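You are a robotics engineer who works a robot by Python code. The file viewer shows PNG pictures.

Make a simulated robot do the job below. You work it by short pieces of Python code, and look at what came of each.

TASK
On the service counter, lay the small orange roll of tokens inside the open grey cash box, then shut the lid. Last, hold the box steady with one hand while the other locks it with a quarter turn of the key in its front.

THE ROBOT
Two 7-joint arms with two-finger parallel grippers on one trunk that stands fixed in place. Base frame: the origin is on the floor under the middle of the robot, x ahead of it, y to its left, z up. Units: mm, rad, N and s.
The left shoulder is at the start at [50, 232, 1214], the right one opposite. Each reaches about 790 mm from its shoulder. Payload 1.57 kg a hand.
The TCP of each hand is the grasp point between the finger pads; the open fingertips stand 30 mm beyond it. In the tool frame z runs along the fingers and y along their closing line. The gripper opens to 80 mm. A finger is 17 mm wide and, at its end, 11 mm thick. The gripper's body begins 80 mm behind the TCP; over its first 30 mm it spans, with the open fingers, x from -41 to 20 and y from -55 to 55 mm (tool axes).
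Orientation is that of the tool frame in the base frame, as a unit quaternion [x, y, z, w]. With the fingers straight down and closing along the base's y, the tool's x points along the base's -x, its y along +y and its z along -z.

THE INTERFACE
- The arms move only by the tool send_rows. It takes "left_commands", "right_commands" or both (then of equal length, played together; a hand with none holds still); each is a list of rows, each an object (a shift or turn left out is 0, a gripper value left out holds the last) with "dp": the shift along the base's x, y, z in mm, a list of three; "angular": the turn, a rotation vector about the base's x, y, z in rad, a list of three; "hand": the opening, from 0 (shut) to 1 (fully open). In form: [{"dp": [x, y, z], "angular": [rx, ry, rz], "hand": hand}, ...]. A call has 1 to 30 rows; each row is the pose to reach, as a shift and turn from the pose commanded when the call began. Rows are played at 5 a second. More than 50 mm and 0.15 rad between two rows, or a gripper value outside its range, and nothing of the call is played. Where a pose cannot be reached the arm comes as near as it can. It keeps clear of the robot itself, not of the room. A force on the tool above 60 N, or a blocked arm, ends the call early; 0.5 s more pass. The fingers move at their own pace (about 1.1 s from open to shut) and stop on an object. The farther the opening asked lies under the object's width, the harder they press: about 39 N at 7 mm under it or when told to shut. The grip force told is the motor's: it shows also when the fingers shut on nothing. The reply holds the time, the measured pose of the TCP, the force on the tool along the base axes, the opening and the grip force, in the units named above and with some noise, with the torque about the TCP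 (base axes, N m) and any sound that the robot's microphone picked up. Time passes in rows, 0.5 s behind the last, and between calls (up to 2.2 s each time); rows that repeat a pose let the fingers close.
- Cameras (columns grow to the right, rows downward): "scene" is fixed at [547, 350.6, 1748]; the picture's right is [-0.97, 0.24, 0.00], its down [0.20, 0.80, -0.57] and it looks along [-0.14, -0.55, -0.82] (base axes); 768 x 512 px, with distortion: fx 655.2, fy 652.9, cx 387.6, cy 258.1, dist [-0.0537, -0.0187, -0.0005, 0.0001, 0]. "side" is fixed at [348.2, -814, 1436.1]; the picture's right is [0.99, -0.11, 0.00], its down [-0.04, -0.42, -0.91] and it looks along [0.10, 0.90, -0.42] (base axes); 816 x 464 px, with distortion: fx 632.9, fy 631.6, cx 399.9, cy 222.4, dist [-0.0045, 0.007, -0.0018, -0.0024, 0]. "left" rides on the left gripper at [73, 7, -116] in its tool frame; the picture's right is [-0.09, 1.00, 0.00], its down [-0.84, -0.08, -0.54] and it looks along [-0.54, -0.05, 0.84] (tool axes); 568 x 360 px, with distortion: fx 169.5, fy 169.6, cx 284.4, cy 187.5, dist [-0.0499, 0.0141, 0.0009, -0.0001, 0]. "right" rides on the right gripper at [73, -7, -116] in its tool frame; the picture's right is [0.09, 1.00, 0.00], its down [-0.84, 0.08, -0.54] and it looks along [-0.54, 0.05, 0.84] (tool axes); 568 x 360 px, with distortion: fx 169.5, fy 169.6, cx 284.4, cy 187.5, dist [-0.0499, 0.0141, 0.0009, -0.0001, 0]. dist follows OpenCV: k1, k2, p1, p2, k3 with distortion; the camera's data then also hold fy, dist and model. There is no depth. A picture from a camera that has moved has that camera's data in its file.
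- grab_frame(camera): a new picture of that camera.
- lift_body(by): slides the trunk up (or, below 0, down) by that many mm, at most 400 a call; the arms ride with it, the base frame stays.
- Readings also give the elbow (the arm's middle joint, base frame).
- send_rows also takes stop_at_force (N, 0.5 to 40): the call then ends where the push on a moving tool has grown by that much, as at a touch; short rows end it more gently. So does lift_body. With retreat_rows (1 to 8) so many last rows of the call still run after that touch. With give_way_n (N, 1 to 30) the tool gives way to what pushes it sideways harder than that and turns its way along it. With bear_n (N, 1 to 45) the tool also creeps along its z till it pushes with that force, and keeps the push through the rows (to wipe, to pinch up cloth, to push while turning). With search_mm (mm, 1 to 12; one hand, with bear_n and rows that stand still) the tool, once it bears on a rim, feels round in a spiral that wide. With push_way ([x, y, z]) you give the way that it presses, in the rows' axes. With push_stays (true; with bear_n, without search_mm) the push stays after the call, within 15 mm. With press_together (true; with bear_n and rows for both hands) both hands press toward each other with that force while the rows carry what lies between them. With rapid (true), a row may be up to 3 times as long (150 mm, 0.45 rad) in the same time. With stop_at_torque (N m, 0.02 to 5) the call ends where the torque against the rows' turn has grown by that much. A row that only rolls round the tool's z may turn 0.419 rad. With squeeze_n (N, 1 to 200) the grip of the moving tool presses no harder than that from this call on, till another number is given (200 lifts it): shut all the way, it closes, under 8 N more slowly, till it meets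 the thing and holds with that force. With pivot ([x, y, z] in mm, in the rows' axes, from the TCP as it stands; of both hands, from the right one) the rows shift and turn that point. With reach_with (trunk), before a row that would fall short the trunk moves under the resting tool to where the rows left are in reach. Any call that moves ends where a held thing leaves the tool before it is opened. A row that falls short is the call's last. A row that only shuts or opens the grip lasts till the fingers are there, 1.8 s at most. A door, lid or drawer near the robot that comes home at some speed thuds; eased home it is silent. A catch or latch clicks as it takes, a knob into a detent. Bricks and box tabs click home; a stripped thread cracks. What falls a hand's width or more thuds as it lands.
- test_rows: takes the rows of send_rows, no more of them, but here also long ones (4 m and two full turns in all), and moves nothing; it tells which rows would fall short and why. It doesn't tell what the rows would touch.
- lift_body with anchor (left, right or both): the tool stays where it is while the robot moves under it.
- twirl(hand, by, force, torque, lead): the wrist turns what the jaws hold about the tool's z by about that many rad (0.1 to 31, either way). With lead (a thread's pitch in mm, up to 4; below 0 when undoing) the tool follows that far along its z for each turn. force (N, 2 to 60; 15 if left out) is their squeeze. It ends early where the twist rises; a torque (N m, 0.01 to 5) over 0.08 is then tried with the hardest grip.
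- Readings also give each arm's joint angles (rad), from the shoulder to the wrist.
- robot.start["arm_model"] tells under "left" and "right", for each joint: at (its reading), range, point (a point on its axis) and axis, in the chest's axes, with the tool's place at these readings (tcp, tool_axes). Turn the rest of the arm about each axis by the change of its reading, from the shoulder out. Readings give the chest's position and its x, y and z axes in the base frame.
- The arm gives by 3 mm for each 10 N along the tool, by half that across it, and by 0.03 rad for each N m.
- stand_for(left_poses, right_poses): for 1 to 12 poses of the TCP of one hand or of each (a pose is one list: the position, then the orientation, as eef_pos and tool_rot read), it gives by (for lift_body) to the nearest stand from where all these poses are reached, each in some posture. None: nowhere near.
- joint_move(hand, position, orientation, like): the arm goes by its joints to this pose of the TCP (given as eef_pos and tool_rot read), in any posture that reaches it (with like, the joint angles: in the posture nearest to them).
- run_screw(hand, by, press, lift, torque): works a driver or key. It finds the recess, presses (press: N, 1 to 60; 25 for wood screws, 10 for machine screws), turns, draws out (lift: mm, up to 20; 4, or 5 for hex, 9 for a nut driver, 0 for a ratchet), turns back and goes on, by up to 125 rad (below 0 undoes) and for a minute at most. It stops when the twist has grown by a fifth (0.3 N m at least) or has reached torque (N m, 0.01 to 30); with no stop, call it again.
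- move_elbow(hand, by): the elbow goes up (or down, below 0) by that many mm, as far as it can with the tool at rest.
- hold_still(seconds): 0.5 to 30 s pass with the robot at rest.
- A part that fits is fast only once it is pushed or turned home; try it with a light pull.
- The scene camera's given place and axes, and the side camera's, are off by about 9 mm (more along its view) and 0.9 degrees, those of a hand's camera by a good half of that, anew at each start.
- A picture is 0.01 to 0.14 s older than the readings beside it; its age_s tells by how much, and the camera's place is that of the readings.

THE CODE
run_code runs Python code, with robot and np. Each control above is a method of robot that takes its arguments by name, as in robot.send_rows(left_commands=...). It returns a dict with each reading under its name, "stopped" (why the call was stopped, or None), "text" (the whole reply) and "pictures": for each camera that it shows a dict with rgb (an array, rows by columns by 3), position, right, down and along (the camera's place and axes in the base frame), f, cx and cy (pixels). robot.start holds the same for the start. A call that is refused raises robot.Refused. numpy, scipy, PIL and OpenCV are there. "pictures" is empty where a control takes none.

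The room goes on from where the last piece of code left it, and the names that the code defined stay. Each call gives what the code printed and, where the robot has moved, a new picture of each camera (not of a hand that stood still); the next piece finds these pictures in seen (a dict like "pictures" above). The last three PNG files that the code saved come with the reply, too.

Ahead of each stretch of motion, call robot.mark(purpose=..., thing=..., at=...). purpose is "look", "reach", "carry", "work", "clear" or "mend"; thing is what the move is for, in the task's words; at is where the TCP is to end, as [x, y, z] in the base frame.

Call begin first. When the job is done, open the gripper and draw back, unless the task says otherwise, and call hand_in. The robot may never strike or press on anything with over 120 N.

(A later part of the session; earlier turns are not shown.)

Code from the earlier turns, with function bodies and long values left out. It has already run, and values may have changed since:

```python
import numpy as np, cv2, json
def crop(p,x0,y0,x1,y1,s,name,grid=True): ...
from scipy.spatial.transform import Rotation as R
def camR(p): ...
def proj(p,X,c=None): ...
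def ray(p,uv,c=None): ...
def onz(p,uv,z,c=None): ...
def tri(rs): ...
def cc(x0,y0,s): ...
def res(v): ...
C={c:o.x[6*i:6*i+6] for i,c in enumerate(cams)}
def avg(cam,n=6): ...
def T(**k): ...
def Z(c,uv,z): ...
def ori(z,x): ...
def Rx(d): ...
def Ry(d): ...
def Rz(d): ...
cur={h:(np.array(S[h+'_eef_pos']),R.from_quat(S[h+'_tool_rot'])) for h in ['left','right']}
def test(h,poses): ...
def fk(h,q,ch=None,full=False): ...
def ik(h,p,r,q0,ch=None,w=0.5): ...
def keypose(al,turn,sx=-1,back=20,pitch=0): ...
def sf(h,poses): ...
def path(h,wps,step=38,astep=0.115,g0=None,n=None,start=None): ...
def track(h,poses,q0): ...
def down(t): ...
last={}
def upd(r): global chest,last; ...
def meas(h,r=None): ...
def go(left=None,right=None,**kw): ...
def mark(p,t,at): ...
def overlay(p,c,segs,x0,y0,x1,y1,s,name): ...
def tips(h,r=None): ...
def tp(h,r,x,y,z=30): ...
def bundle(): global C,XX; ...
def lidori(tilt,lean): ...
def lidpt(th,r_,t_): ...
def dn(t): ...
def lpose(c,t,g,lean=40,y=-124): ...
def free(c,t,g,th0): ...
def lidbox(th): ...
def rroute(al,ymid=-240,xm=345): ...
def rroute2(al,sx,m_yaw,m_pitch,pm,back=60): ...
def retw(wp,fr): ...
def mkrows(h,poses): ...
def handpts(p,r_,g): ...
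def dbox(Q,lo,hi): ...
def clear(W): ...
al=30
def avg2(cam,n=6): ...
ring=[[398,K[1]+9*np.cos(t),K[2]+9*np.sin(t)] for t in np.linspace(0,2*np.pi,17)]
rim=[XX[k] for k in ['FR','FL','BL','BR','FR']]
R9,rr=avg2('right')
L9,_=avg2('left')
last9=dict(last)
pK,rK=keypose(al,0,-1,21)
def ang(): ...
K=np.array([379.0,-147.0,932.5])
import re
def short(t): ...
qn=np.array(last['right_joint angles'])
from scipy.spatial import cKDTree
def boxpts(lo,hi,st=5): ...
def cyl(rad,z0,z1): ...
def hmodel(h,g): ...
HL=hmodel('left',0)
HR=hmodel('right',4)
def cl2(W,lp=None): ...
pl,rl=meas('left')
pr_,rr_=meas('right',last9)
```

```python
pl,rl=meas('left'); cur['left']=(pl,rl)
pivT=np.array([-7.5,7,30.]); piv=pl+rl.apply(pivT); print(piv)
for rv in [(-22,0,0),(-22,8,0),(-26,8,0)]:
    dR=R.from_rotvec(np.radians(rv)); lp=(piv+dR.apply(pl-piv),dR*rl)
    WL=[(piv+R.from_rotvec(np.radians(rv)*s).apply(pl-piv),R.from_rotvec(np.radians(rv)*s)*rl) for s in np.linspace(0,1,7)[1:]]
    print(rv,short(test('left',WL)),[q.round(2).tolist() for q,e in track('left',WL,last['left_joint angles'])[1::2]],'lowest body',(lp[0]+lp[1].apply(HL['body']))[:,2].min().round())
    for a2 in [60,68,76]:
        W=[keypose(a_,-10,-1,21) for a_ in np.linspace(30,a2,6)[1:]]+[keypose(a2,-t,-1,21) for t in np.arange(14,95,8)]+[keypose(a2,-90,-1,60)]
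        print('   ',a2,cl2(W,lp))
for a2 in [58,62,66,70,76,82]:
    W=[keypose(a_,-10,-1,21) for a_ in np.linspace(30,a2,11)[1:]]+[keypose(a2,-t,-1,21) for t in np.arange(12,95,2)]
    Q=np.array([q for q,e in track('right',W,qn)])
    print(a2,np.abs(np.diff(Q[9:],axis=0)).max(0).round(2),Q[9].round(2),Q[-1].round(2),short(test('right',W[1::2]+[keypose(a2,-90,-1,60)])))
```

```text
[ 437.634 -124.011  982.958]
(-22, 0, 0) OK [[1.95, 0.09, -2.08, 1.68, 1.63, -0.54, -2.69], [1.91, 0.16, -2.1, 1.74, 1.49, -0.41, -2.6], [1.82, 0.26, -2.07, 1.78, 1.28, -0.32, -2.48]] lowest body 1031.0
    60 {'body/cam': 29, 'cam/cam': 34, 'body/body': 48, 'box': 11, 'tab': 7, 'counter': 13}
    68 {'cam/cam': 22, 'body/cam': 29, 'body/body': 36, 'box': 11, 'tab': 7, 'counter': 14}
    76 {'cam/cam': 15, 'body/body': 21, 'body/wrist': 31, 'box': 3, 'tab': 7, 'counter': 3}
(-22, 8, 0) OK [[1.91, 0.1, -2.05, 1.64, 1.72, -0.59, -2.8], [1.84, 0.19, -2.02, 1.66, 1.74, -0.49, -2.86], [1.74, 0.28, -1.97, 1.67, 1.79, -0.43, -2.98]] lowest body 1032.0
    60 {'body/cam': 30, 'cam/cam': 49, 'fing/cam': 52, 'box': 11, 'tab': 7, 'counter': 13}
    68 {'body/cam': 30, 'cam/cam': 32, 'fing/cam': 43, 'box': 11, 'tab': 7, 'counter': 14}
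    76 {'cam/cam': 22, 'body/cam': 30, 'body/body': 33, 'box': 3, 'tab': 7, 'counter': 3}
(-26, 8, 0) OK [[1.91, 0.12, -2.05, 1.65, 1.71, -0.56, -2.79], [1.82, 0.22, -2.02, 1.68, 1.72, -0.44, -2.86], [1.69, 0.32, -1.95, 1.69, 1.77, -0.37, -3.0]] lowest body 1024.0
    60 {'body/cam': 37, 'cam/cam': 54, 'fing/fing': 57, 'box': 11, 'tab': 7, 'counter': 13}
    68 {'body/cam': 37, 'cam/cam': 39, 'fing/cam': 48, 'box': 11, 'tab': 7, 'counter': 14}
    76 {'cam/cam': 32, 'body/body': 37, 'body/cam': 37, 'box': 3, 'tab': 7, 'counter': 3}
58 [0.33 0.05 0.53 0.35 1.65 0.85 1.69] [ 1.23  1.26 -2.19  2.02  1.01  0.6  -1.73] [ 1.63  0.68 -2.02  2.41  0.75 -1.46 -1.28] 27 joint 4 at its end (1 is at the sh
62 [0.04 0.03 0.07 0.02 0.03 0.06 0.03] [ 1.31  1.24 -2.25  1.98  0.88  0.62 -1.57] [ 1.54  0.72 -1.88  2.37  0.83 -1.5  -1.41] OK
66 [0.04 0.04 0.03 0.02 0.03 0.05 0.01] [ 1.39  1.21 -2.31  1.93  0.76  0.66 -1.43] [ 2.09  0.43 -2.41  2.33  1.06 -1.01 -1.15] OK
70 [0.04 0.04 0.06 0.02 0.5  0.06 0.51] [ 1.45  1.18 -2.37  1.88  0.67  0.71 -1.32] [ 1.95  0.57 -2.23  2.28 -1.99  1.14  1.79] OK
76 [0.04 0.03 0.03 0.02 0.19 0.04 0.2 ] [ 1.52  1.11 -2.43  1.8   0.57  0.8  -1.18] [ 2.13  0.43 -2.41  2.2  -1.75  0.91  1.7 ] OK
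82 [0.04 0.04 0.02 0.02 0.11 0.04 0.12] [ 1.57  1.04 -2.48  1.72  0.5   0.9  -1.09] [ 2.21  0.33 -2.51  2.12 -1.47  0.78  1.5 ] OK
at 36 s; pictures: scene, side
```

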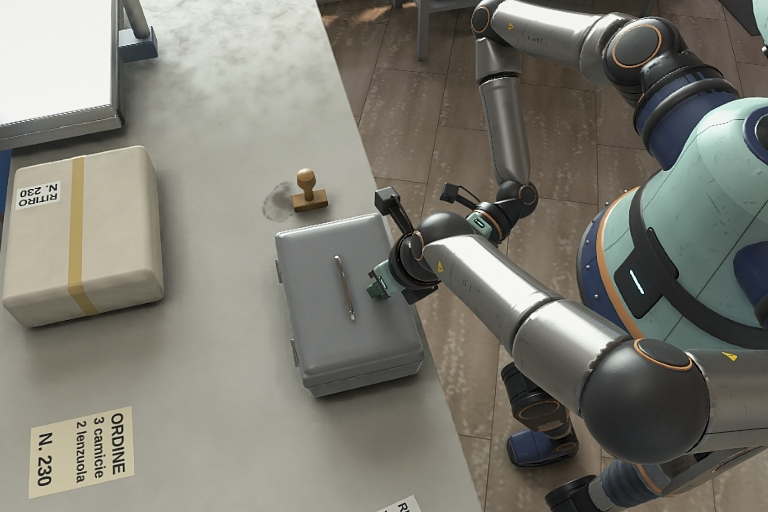

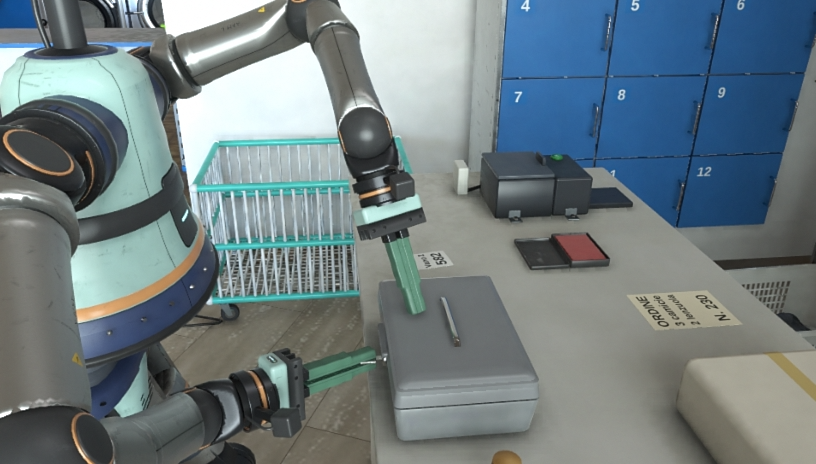

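```python
rv=np.radians([-25,4,0])
mark('work','cash box',piv+R.from_rotvec(rv).apply(pl-piv))
r=robot.send_rows(left_commands=[dict(angular=(rv*s).tolist()) for s in (.08,.25,.45,.65,.83,.95,1)],pivot=(piv-pl).tolist(),bear_n=18,push_way=[0,0,-1],push_stays=True); upd(r); print(r['text'])
cur['left']=meas('left')
if not r['stopped']:
    a2=63
    mark('mend','key',keypose(a2,-10,-1,21)[0])
    W=[keypose(30,-10,-1,21)+(0.19,)]+[keypose(30+(a2-30)*s,-10,-1,21)+(0.19,) for s in (.07,.22,.41,.6,.79,.93,1)]
    r=go(right=W); print(W[-1][0],W[-1][1].as_quat())
    R10,rr=avg2('right'); S10,_=avg2('side'); last10=dict(last)
    kb=[K+Rx(-10).apply([x,y,0]) for x,y in [(10.5,12),(-10.5,12),(-10.5,-12),(10.5,-12),(10.5,12)]]
    overlay(R10,C['right'],[rim[:2],kb,ring]+tips('right'),250,125,330,205,12,'a.png')
    overlay(S10,C['side'],[kb,rim]+tips('right'),335,335,425,420,11,'b.png')
```

```text
time: 37.7
left_eef_pos: [440.8, -104.8, 1009.0]
left_tool_rot: [0.77, -0.481, 0.305, 0.287]
left_wrist_force: [-0.1, 1.6, 16.3]
left_still pressing with: 18
left_torque: [-0.24, -0.1, 0.01]
left_finger_gap: 0.0
left_grasp_force: 4.9
left_joint angles: [1.785, 0.288, -2.056, 1.749, 1.538, -0.269, -2.731]
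left_elbow: [332.8, 299.6, 1265.2]
right_eef_pos: [360.5, -159.0, 934.4]
right_tool_rot: [0.663, -0.321, 0.382, -0.558]
right_wrist_force: [0.0, 0.3, 1.1]
right_torque: [0.05, 0.02, 0.02]
right_finger_gap: 3.7
right_grasp_force: 39.3
right_joint angles: [0.869, 1.145, -2.037, 2.218, 1.812, 1.016, -2.676]
right_elbow: [149.5, -492.5, 1115.3]
left joints allow a turn about the tool's z of: [0.175, -5.934]
trunk travel left (down, up): [-382.0, 61.0]
chest position: [-1.7, 0.6, 1214.0]
chest axes: [[1.0, 0.0, 0.0014], [0.0, 1.0, -0.001], [-0.0014, 0.001, 1.0]]
time: 39.8
left_eef_pos: [440.9, -104.7, 1008.8]
left_tool_rot: [0.769, -0.481, 0.306, 0.291]
left_wrist_force: [-0.2, 2.0, 17.0]
left_still pressing with: 18
left_torque: [-0.25, -0.09, 0.04]
left_finger_gap: 0.0
left_grasp_force: 4.7
left_joint angles: [1.777, 0.295, -2.053, 1.749, 1.539, -0.26, -2.742]
left_elbow: [334.6, 301.1, 1265.1]
right_eef_pos: [368.6, -165.9, 935.1]
right_tool_rot: [0.746, -0.151, 0.178, -0.624]
right_wrist_force: [-0.4, -0.4, 0.8]
right_torque: [-0.04, -0.02, 0.02]
right_finger_gap: 14.6
right_grasp_force: 0.1
right_joint angles: [1.267, 1.257, -2.187, 1.97, 0.799, 0.606, -1.494]
right_elbow: [148.2, -507.5, 1168.9]
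right joints allow a turn about the tool's z of: [4.538, -3.142]
trunk travel left (down, up): [-382.0, 61.0]
chest position: [-1.7, 0.3, 1214.0]
chest axes: [[1.0, 0.0, 0.0014], [0.0, 1.0, -0.0006], [-0.0014, 0.0006, 1.0]]
[ 369.466 -165.427  935.749] [ 0.745 -0.15   0.179 -0.625]
at 40 s; pictures: scene, right, left, side, a.png, b.png
```

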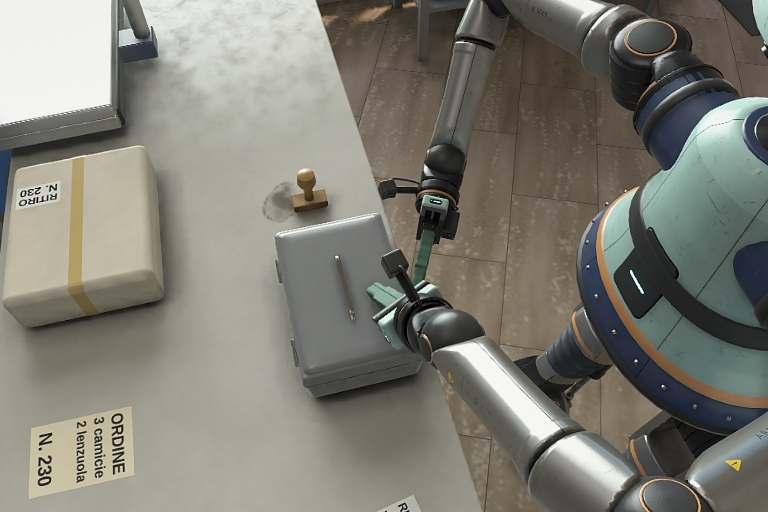

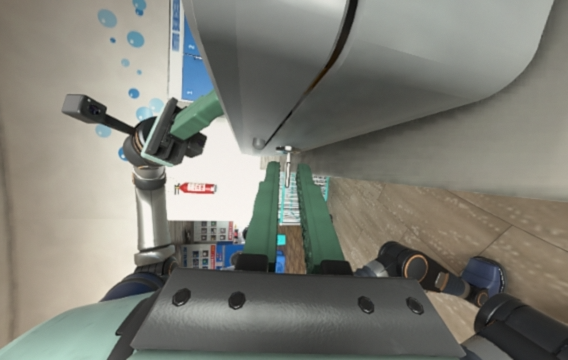

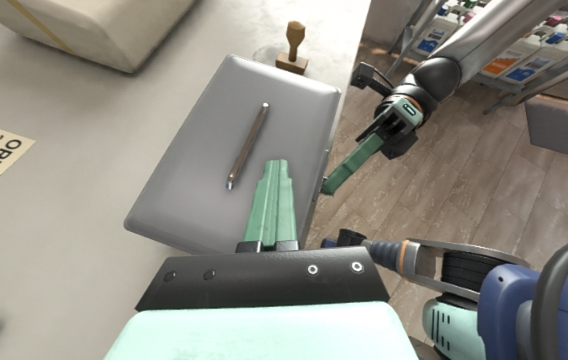

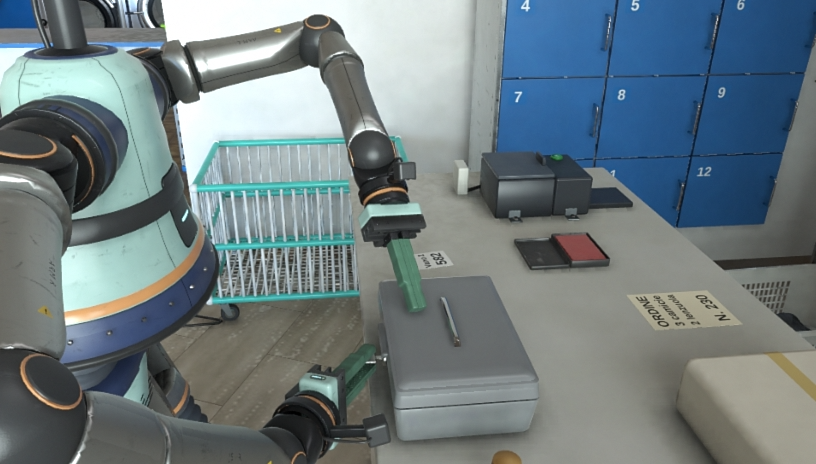

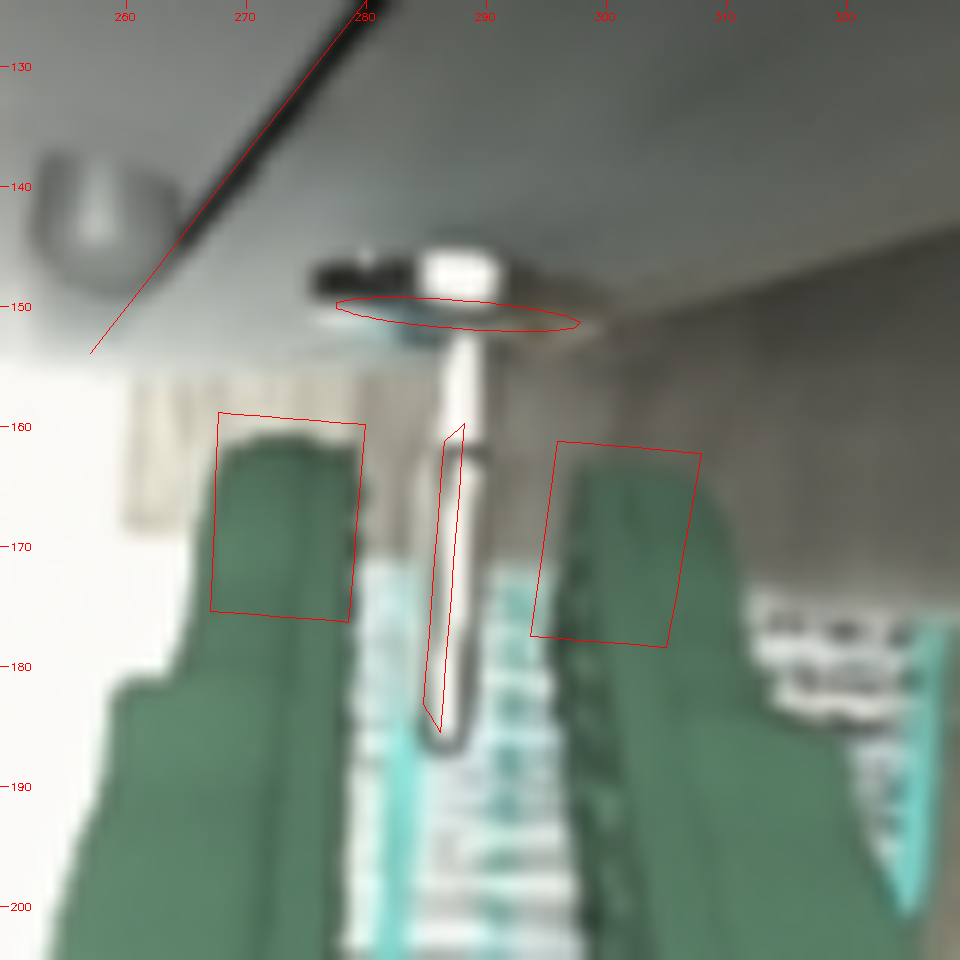

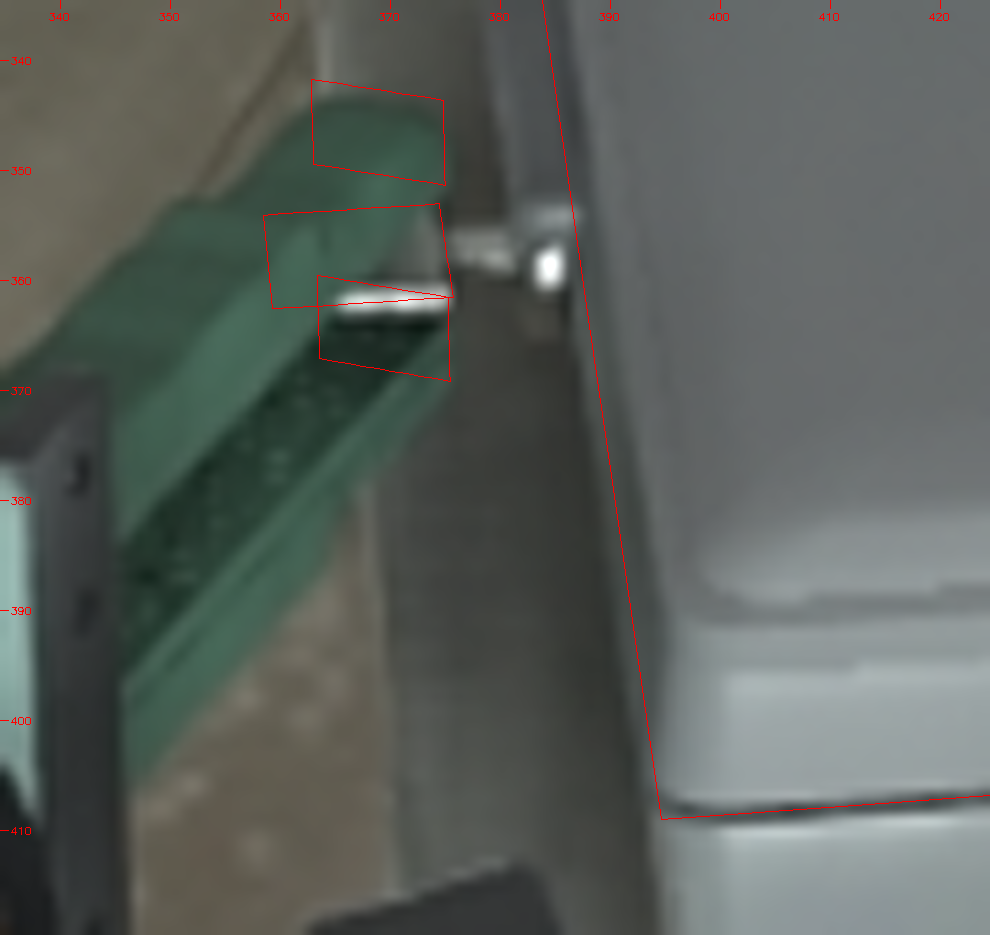

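```python
ts=[11.5,14,17.5]+list(np.arange(21.5,80,4))+[81,84,86.5,88.5,90,91.5]
WT=[keypose(a2,-t,-1,21)+(0.,) for t in ts]
t=test('right',WT); print(len(WT),t,cl2(WT))
if t.startswith('every'):
    mark('work','key',keypose(a2,-90,-1,21)[0])
    r=go(right=[keypose(a2,-10,-1,21)+(0.,)])
    if not r['stopped'] and np.linalg.norm(r['right_wrist_force'])<12:
        r=go(right=WT,stop_at_torque=0.3)
rK=keypose(a2,0,-1,21)[1]; print(ang())
```

```text
24 every row is in reach {'body/cam': 42, 'cam/cam': 47, 'body/body': 54, 'box': 11, 'tab': 8, 'counter': 13}
time: 40.6
left_eef_pos: [440.9, -104.7, 1008.8]
left_tool_rot: [0.769, -0.481, 0.306, 0.291]
left_wrist_force: [-1.2, 2.1, 17.3]
left_mean force: [-0.9, 1.8, 17.49]
left_still pressing with: 18
left_torque: [-0.23, -0.1, 0.01]
left_finger_gap: 0.0
left_grasp_force: 4.6
left_joint angles: [1.777, 0.295, -2.054, 1.749, 1.539, -0.26, -2.742]
left_elbow: [334.6, 301.1, 1265.1]
right_eef_pos: [369.1, -165.3, 935.6]
right_tool_rot: [0.744, -0.15, 0.179, -0.626]
right_wrist_force: [0.1, 1.0, 3.3]
right_mean force: [-0.15, 0.44, 0.78]
right_torque: [-0.01, 0.1, 0.01]
right_finger_gap: 3.7
right_grasp_force: 38.5
right_joint angles: [1.264, 1.253, -2.183, 1.969, 0.803, 0.609, -1.499]
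right_elbow: [151.6, -508.1, 1168.7]
right joints allow a turn about the tool's z of: [4.538, -3.142]
trunk travel left (down, up): [-382.0, 61.0]
chest position: [-1.8, 0.4, 1214.0]
chest axes: [[1.0, 0.0, 0.0015], [0.0, 1.0, -0.0007], [-0.0015, 0.0007, 1.0]]
time: 46.1
left_eef_pos: [441.0, -105.0, 1008.8]
left_tool_rot: [0.769, -0.481, 0.306, 0.291]
left_wrist_force: [0.2, 1.7, 17.5]
left_still pressing with: 18
left_torque: [-0.25, -0.08, -0.02]
left_finger_gap: 0.0
left_grasp_force: 4.3
left_joint angles: [1.777, 0.293, -2.054, 1.749, 1.538, -0.26, -2.742]
left_elbow: [334.6, 301.1, 1265.1]
right_eef_pos: [368.9, -147.0, 951.7]
right_tool_rot: [0.972, 0.001, 0.235, 0.002]
right_wrist_force: [-1.4, -0.3, 1.4]
right_torque: [0.14, 0.02, 0.0]
right_finger_gap: 3.7
right_grasp_force: 38.6
right_joint angles: [1.765, 0.705, -2.108, 2.382, 0.878, -1.278, -1.299]
right_elbow: [286.7, -409.8, 1248.2]
right joints allow a turn about the tool's z of: [5.236, -2.094]
trunk travel left (down, up): [-382.0, 61.0]
chest position: [-1.7, 0.2, 1214.2]
chest axes: [[1.0, 0.0, 0.0014], [0.0, 1.0, -0.0005], [-0.0014, 0.0005, 1.0]]
stopped in row 24 (right hand): the torque grew by the amount asked; the commanded pose is now the measured one
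[-90.2  -0.2  -0.1]
at 46 s; pictures: scene, right, side
```

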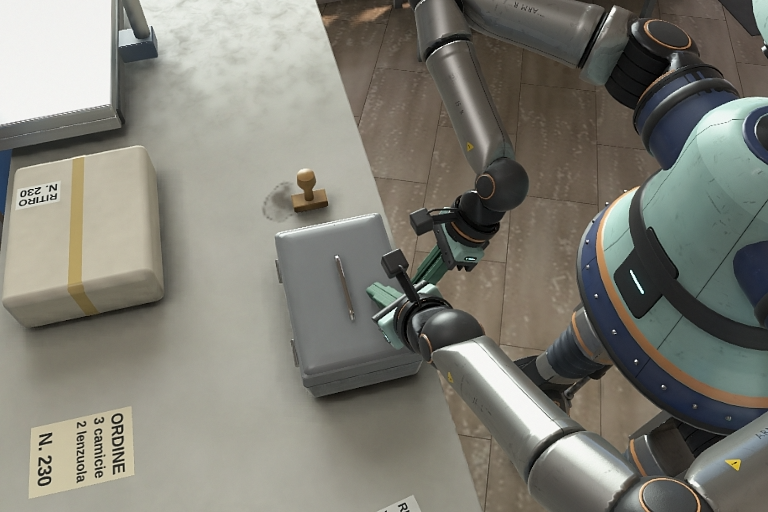

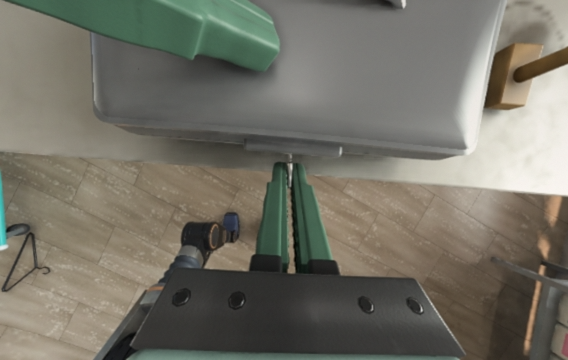

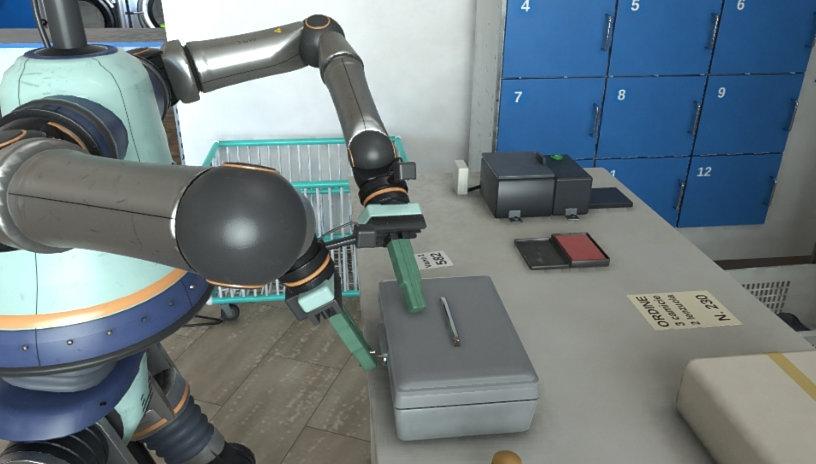

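```python
cur['left']=meas('left'); pl,rl=cur['left']; pr_,rr_=cur['right']
r70=keypose(70,-90,-1)[1]
WRr=[(pr_,rr_,0.25)]+path('right',[(pr_+[-10,0,32],keypose(65,-90,-1)[1],0.45),(pr_+[-16,-20,70],keypose(68,-88,-1)[1],0.75),(pr_+[-18,-85,115],keypose(72,-82,-1)[1],1.)],g0=0.25,n=9)
WLl=[(pl,rl,0.)]*2+path('left',[(pl+[0,8,28],rl,0.),(pl+[0,55,75],rl,0.6),(pl+[0,110,100],rl,1.)],g0=0.,n=8)
t=robot.test_rows(left_commands=mkrows('left',WLl),right_commands=mkrows('right',WRr))['text']; print(t,clear(WRr[2:]))
ds=[]
for wl,wr in zip(WLl,WRr):
    A1=wl[0]+wl[1].apply(np.vstack(list(hmodel('left',wl[2]*80).values()))); A2=wr[0]+wr[1].apply(np.vstack(list(hmodel('right',wr[2]*80).values())))
    ds.append(round(cKDTree(A1).query(A2)[0].min()))
print(ds)
if t.startswith('every') and min(ds)>20:
    mark('clear','key',WRr[-1][0])
    r=go(left=WLl,right=WRr)
    S11,_=avg2('side'); R11,_=avg2('right'); C11,_=avg2('scene')
    kb=[K+Rx(-90).apply([x,y,0]) for x,y in [(10.5,12),(-10.5,12),(-10.5,-12),(10.5,-12),(10.5,12)]]
    overlay(S11,C['side'],[kb],335,260,555,450,5,'a.png')
    u=proj(R11,K,C['right'])[0].astype(int)
    overlay(R11,C['right'],[kb],u[0]-50,u[1]-30,u[0]+50,u[1]+40,10,'b.png')
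    overlay(C11,C['scene'],[kb],250,150,460,410,4,'c.png')
```

```text
left hand would fall short: row 9, 10 (row 9: joint 7 at its end (1 is at the shoulder); short by 14.0 mm and 0.017 rad; another posture of the arm reaches the last pose; with reach_with the robot looks for a place from which the rows are in reach) {'box': np.float64(19.9), 'tab': np.float64(14.1), 'boss': np.float64(17.5), 'counter': np.float64(43.7), 'key': np.float64(7.5)}
[45, 45, 48, 56, 64, 68, 85, 111, 135, 147]
at 46 s; pictures: scene, side
```

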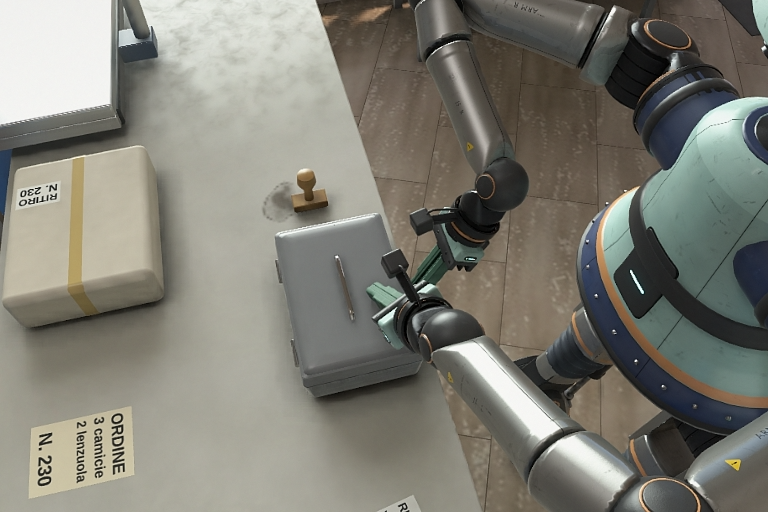

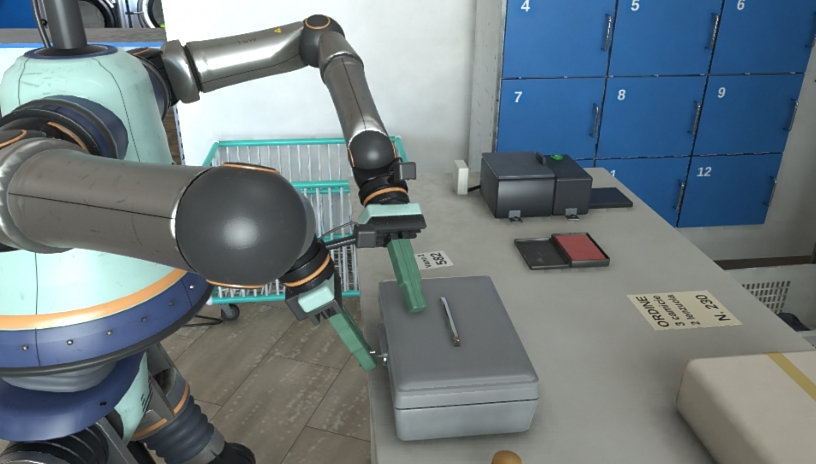

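```python
ok=False
for dy,dr in [(60,Rz(0)),(80,Rz(15)),(50,Rz(20)),(30,Rz(10))]:
    rv_=dr.as_rotvec()
    WLl=[(pl,rl,0.)]*2+path('left',[(pl+[0,8,28],rl,0.),(pl+[0,dy*.55,75],R.from_rotvec(rv_*.55)*rl,0.6),(pl+[0,dy,115],dr*rl,1.)],g0=0.,n=8)
    t=robot.test_rows(left_commands=mkrows('left',WLl),right_commands=mkrows('right',WRr))['text']
    ds=[]
    for wl,wr in zip(WLl,WRr):
        A1=wl[0]+wl[1].apply(np.vstack(list(hmodel('left',wl[2]*80).values()))); A2=wr[0]+wr[1].apply(np.vstack(list(hmodel('right',wr[2]*80).values())))
        ds.append(round(cKDTree(A1).query(A2)[0].min()))
    print(dy,short(t),ds)
    if t.startswith('every') and min(ds)>25: ok=True; break
if ok:
    mark('clear','key',WRr[-1][0])
    r=go(left=WLl,right=WRr)
    S11,_=avg2('side'); R11,_=avg2('right'); C11,_=avg2('scene')
    kb=[K+Rx(-90).apply([x,y,0]) for x,y in [(10.5,12),(-10.5,12),(-10.5,-12),(10.5,-12),(10.5,12)]]
    overlay(S11,C['side'],[kb],335,260,555,450,5,'a.png')
    u=proj(R11,K,C['right'])[0].astype(int)
    overlay(R11,C['right'],[kb],int(u[0]-50),int(u[1]-30),int(u[0]+50),int(u[1]+40),10,'b.png')
    overlay(C11,C['scene'],[kb],250,150,460,410,4,'c.png')
```

```text
60 OK [45, 45, 48, 54, 63, 61, 67, 83, 97, 106]
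time: 48.9
left_eef_pos: [439.0, -44.5, 1112.5]
left_tool_rot: [0.775, -0.482, 0.295, 0.283]
left_wrist_force: [-0.2, 0.9, 0.0]
left_torque: [0.02, 0.02, 0.0]
left_finger_gap: 79.5
left_grasp_force: 0.0
left_joint angles: [1.855, 0.565, -1.775, 1.881, 1.838, -0.613, -3.004]
left_elbow: [298.6, 373.9, 1281.1]
right_eef_pos: [351.7, -233.5, 1063.2]
right_tool_rot: [0.986, -0.011, 0.155, -0.068]
right_wrist_force: [-1.0, 1.0, 0.1]
right_torque: [-0.01, 0.02, 0.02]
right_finger_gap: 78.5
right_grasp_force: 0.1
right_joint angles: [2.108, 1.267, -1.925, 2.41, 1.566, -1.309, -1.976]
right_elbow: [143.8, -507.2, 1262.5]
left joints allow a turn about the tool's z of: [0.0, -6.283]
right joints allow a turn about the tool's z of: [4.887, -1.047]
trunk travel left (down, up): [-382.0, 61.0]
chest position: [0.1, 0.6, 1212.8]
chest axes: [[1.0, 0.0, 0.0], [0.0, 1.0, 0.0], [0.0, 0.0, 1.0]]
at 49 s; pictures: scene, right, left, side, a.png, b.png, c.png
```

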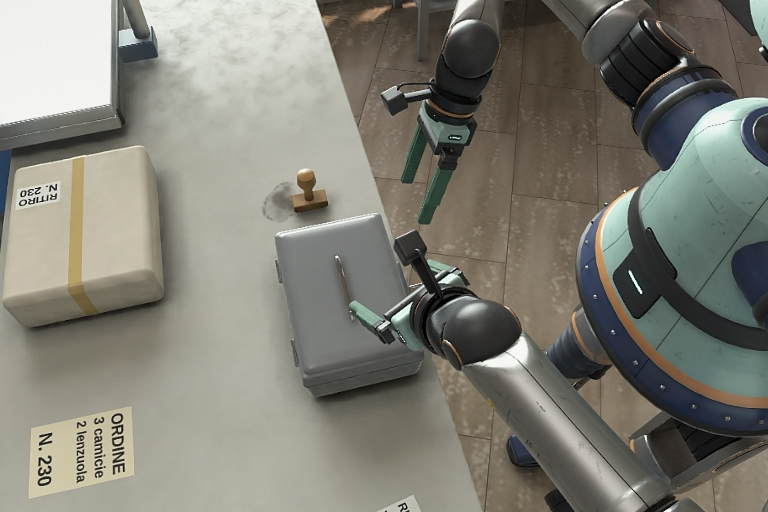

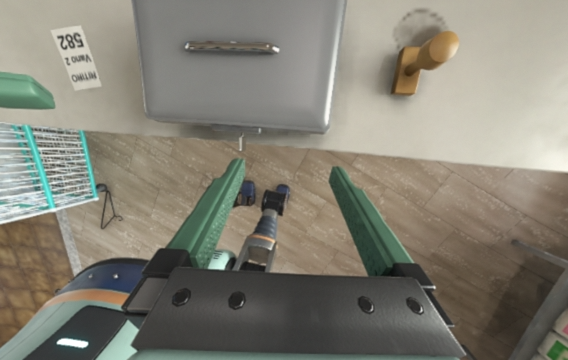

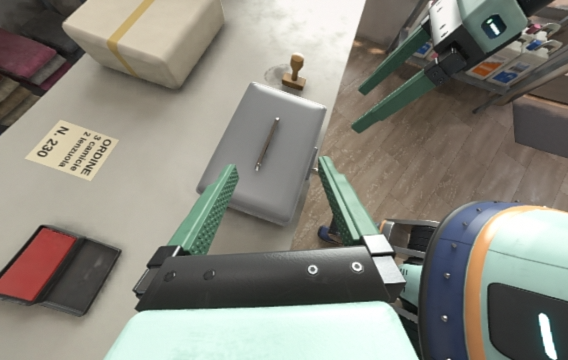

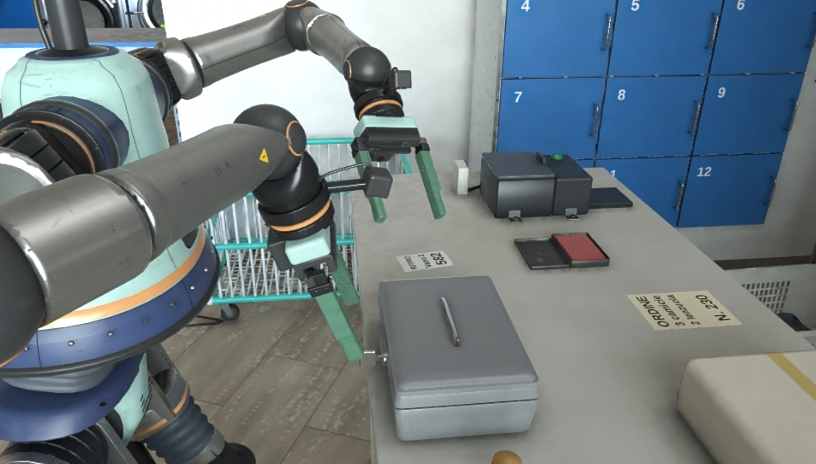

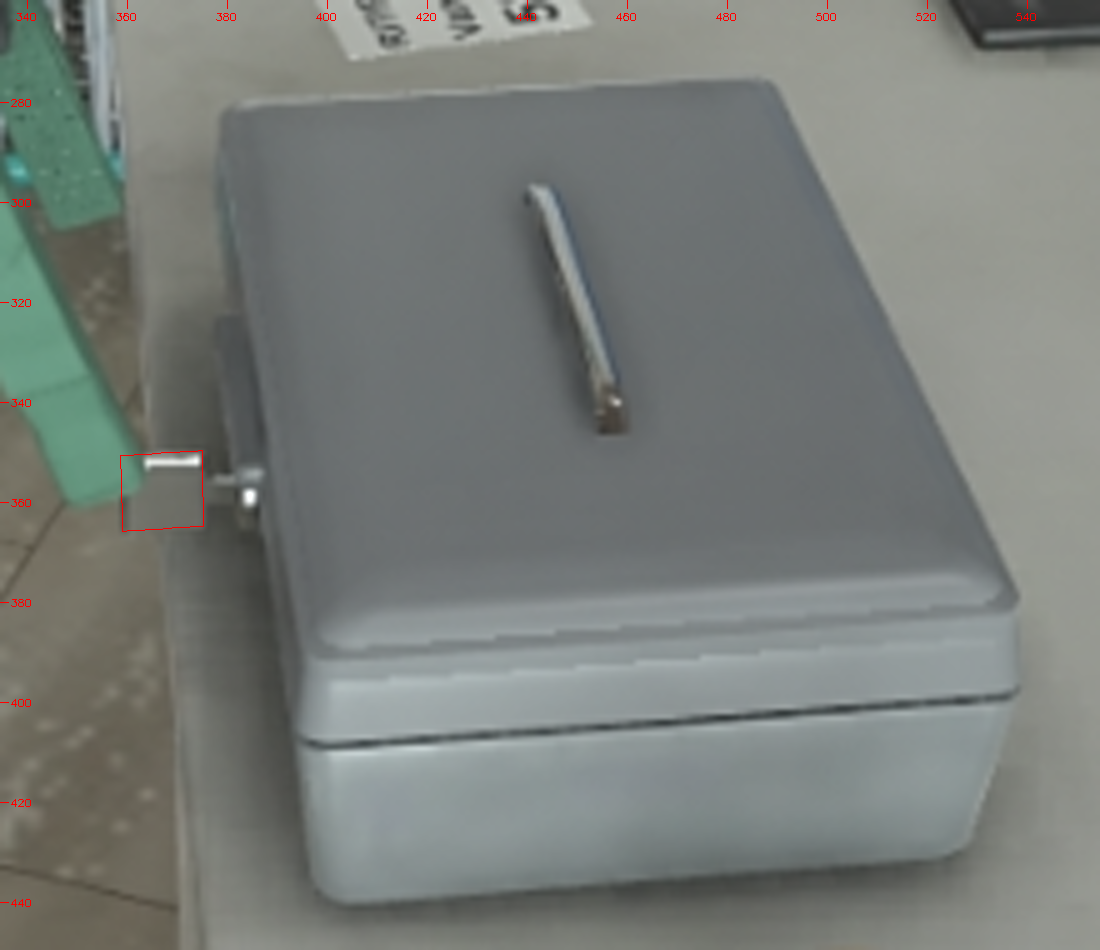

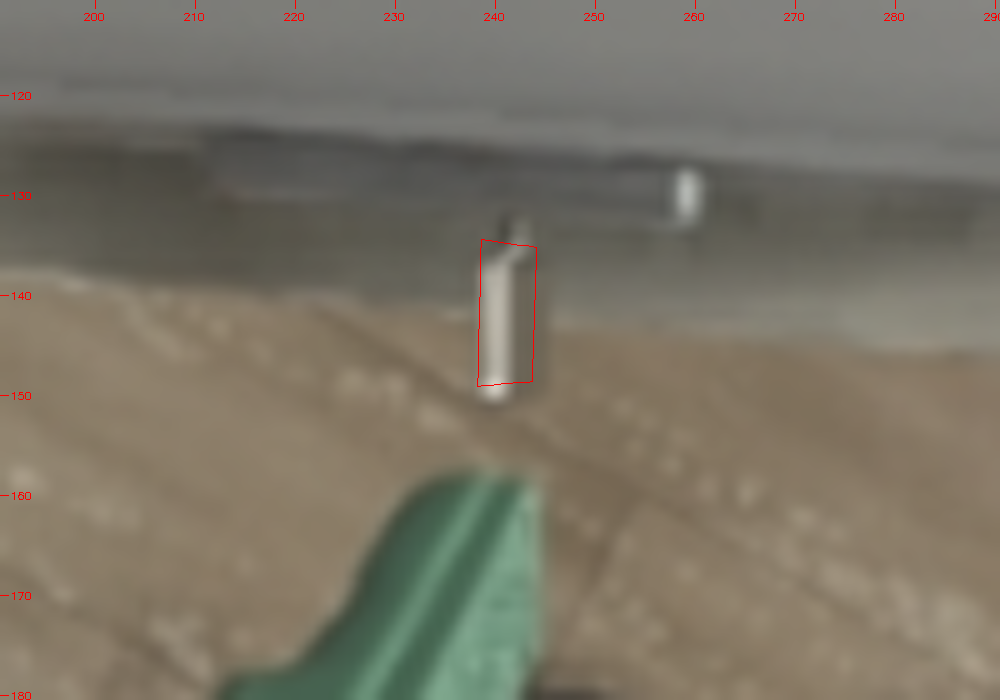

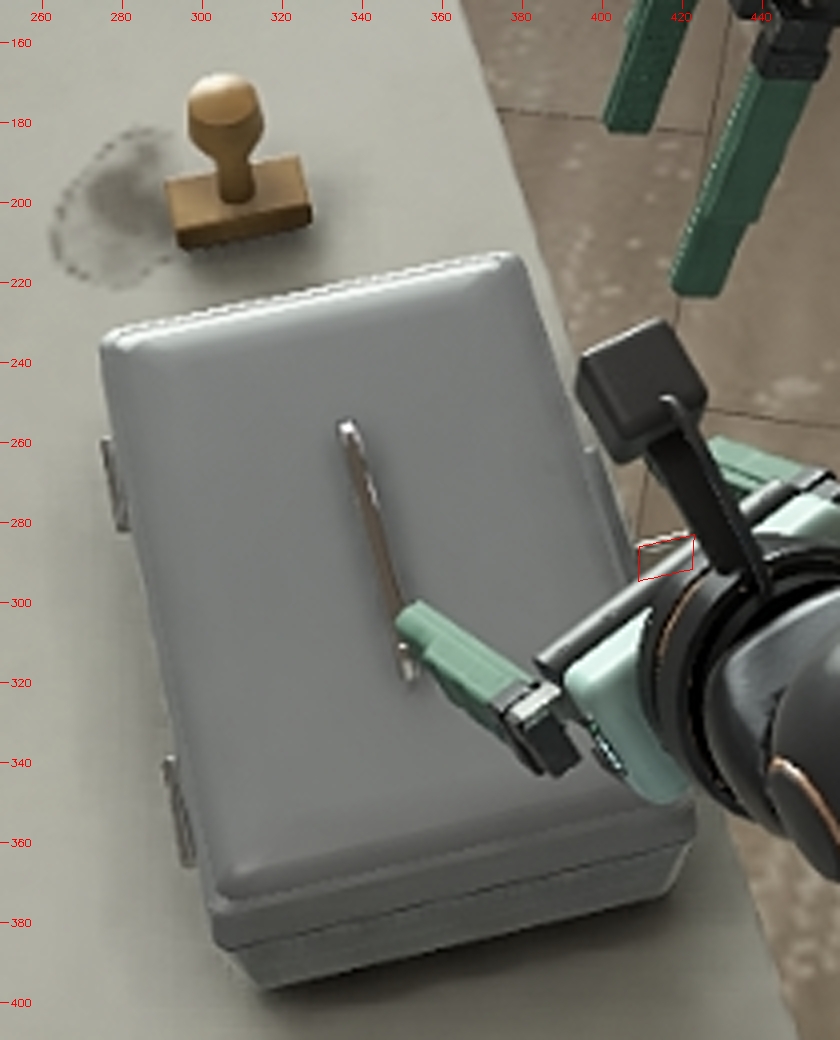

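Request:
hand_in()

```text
Handed in.
```

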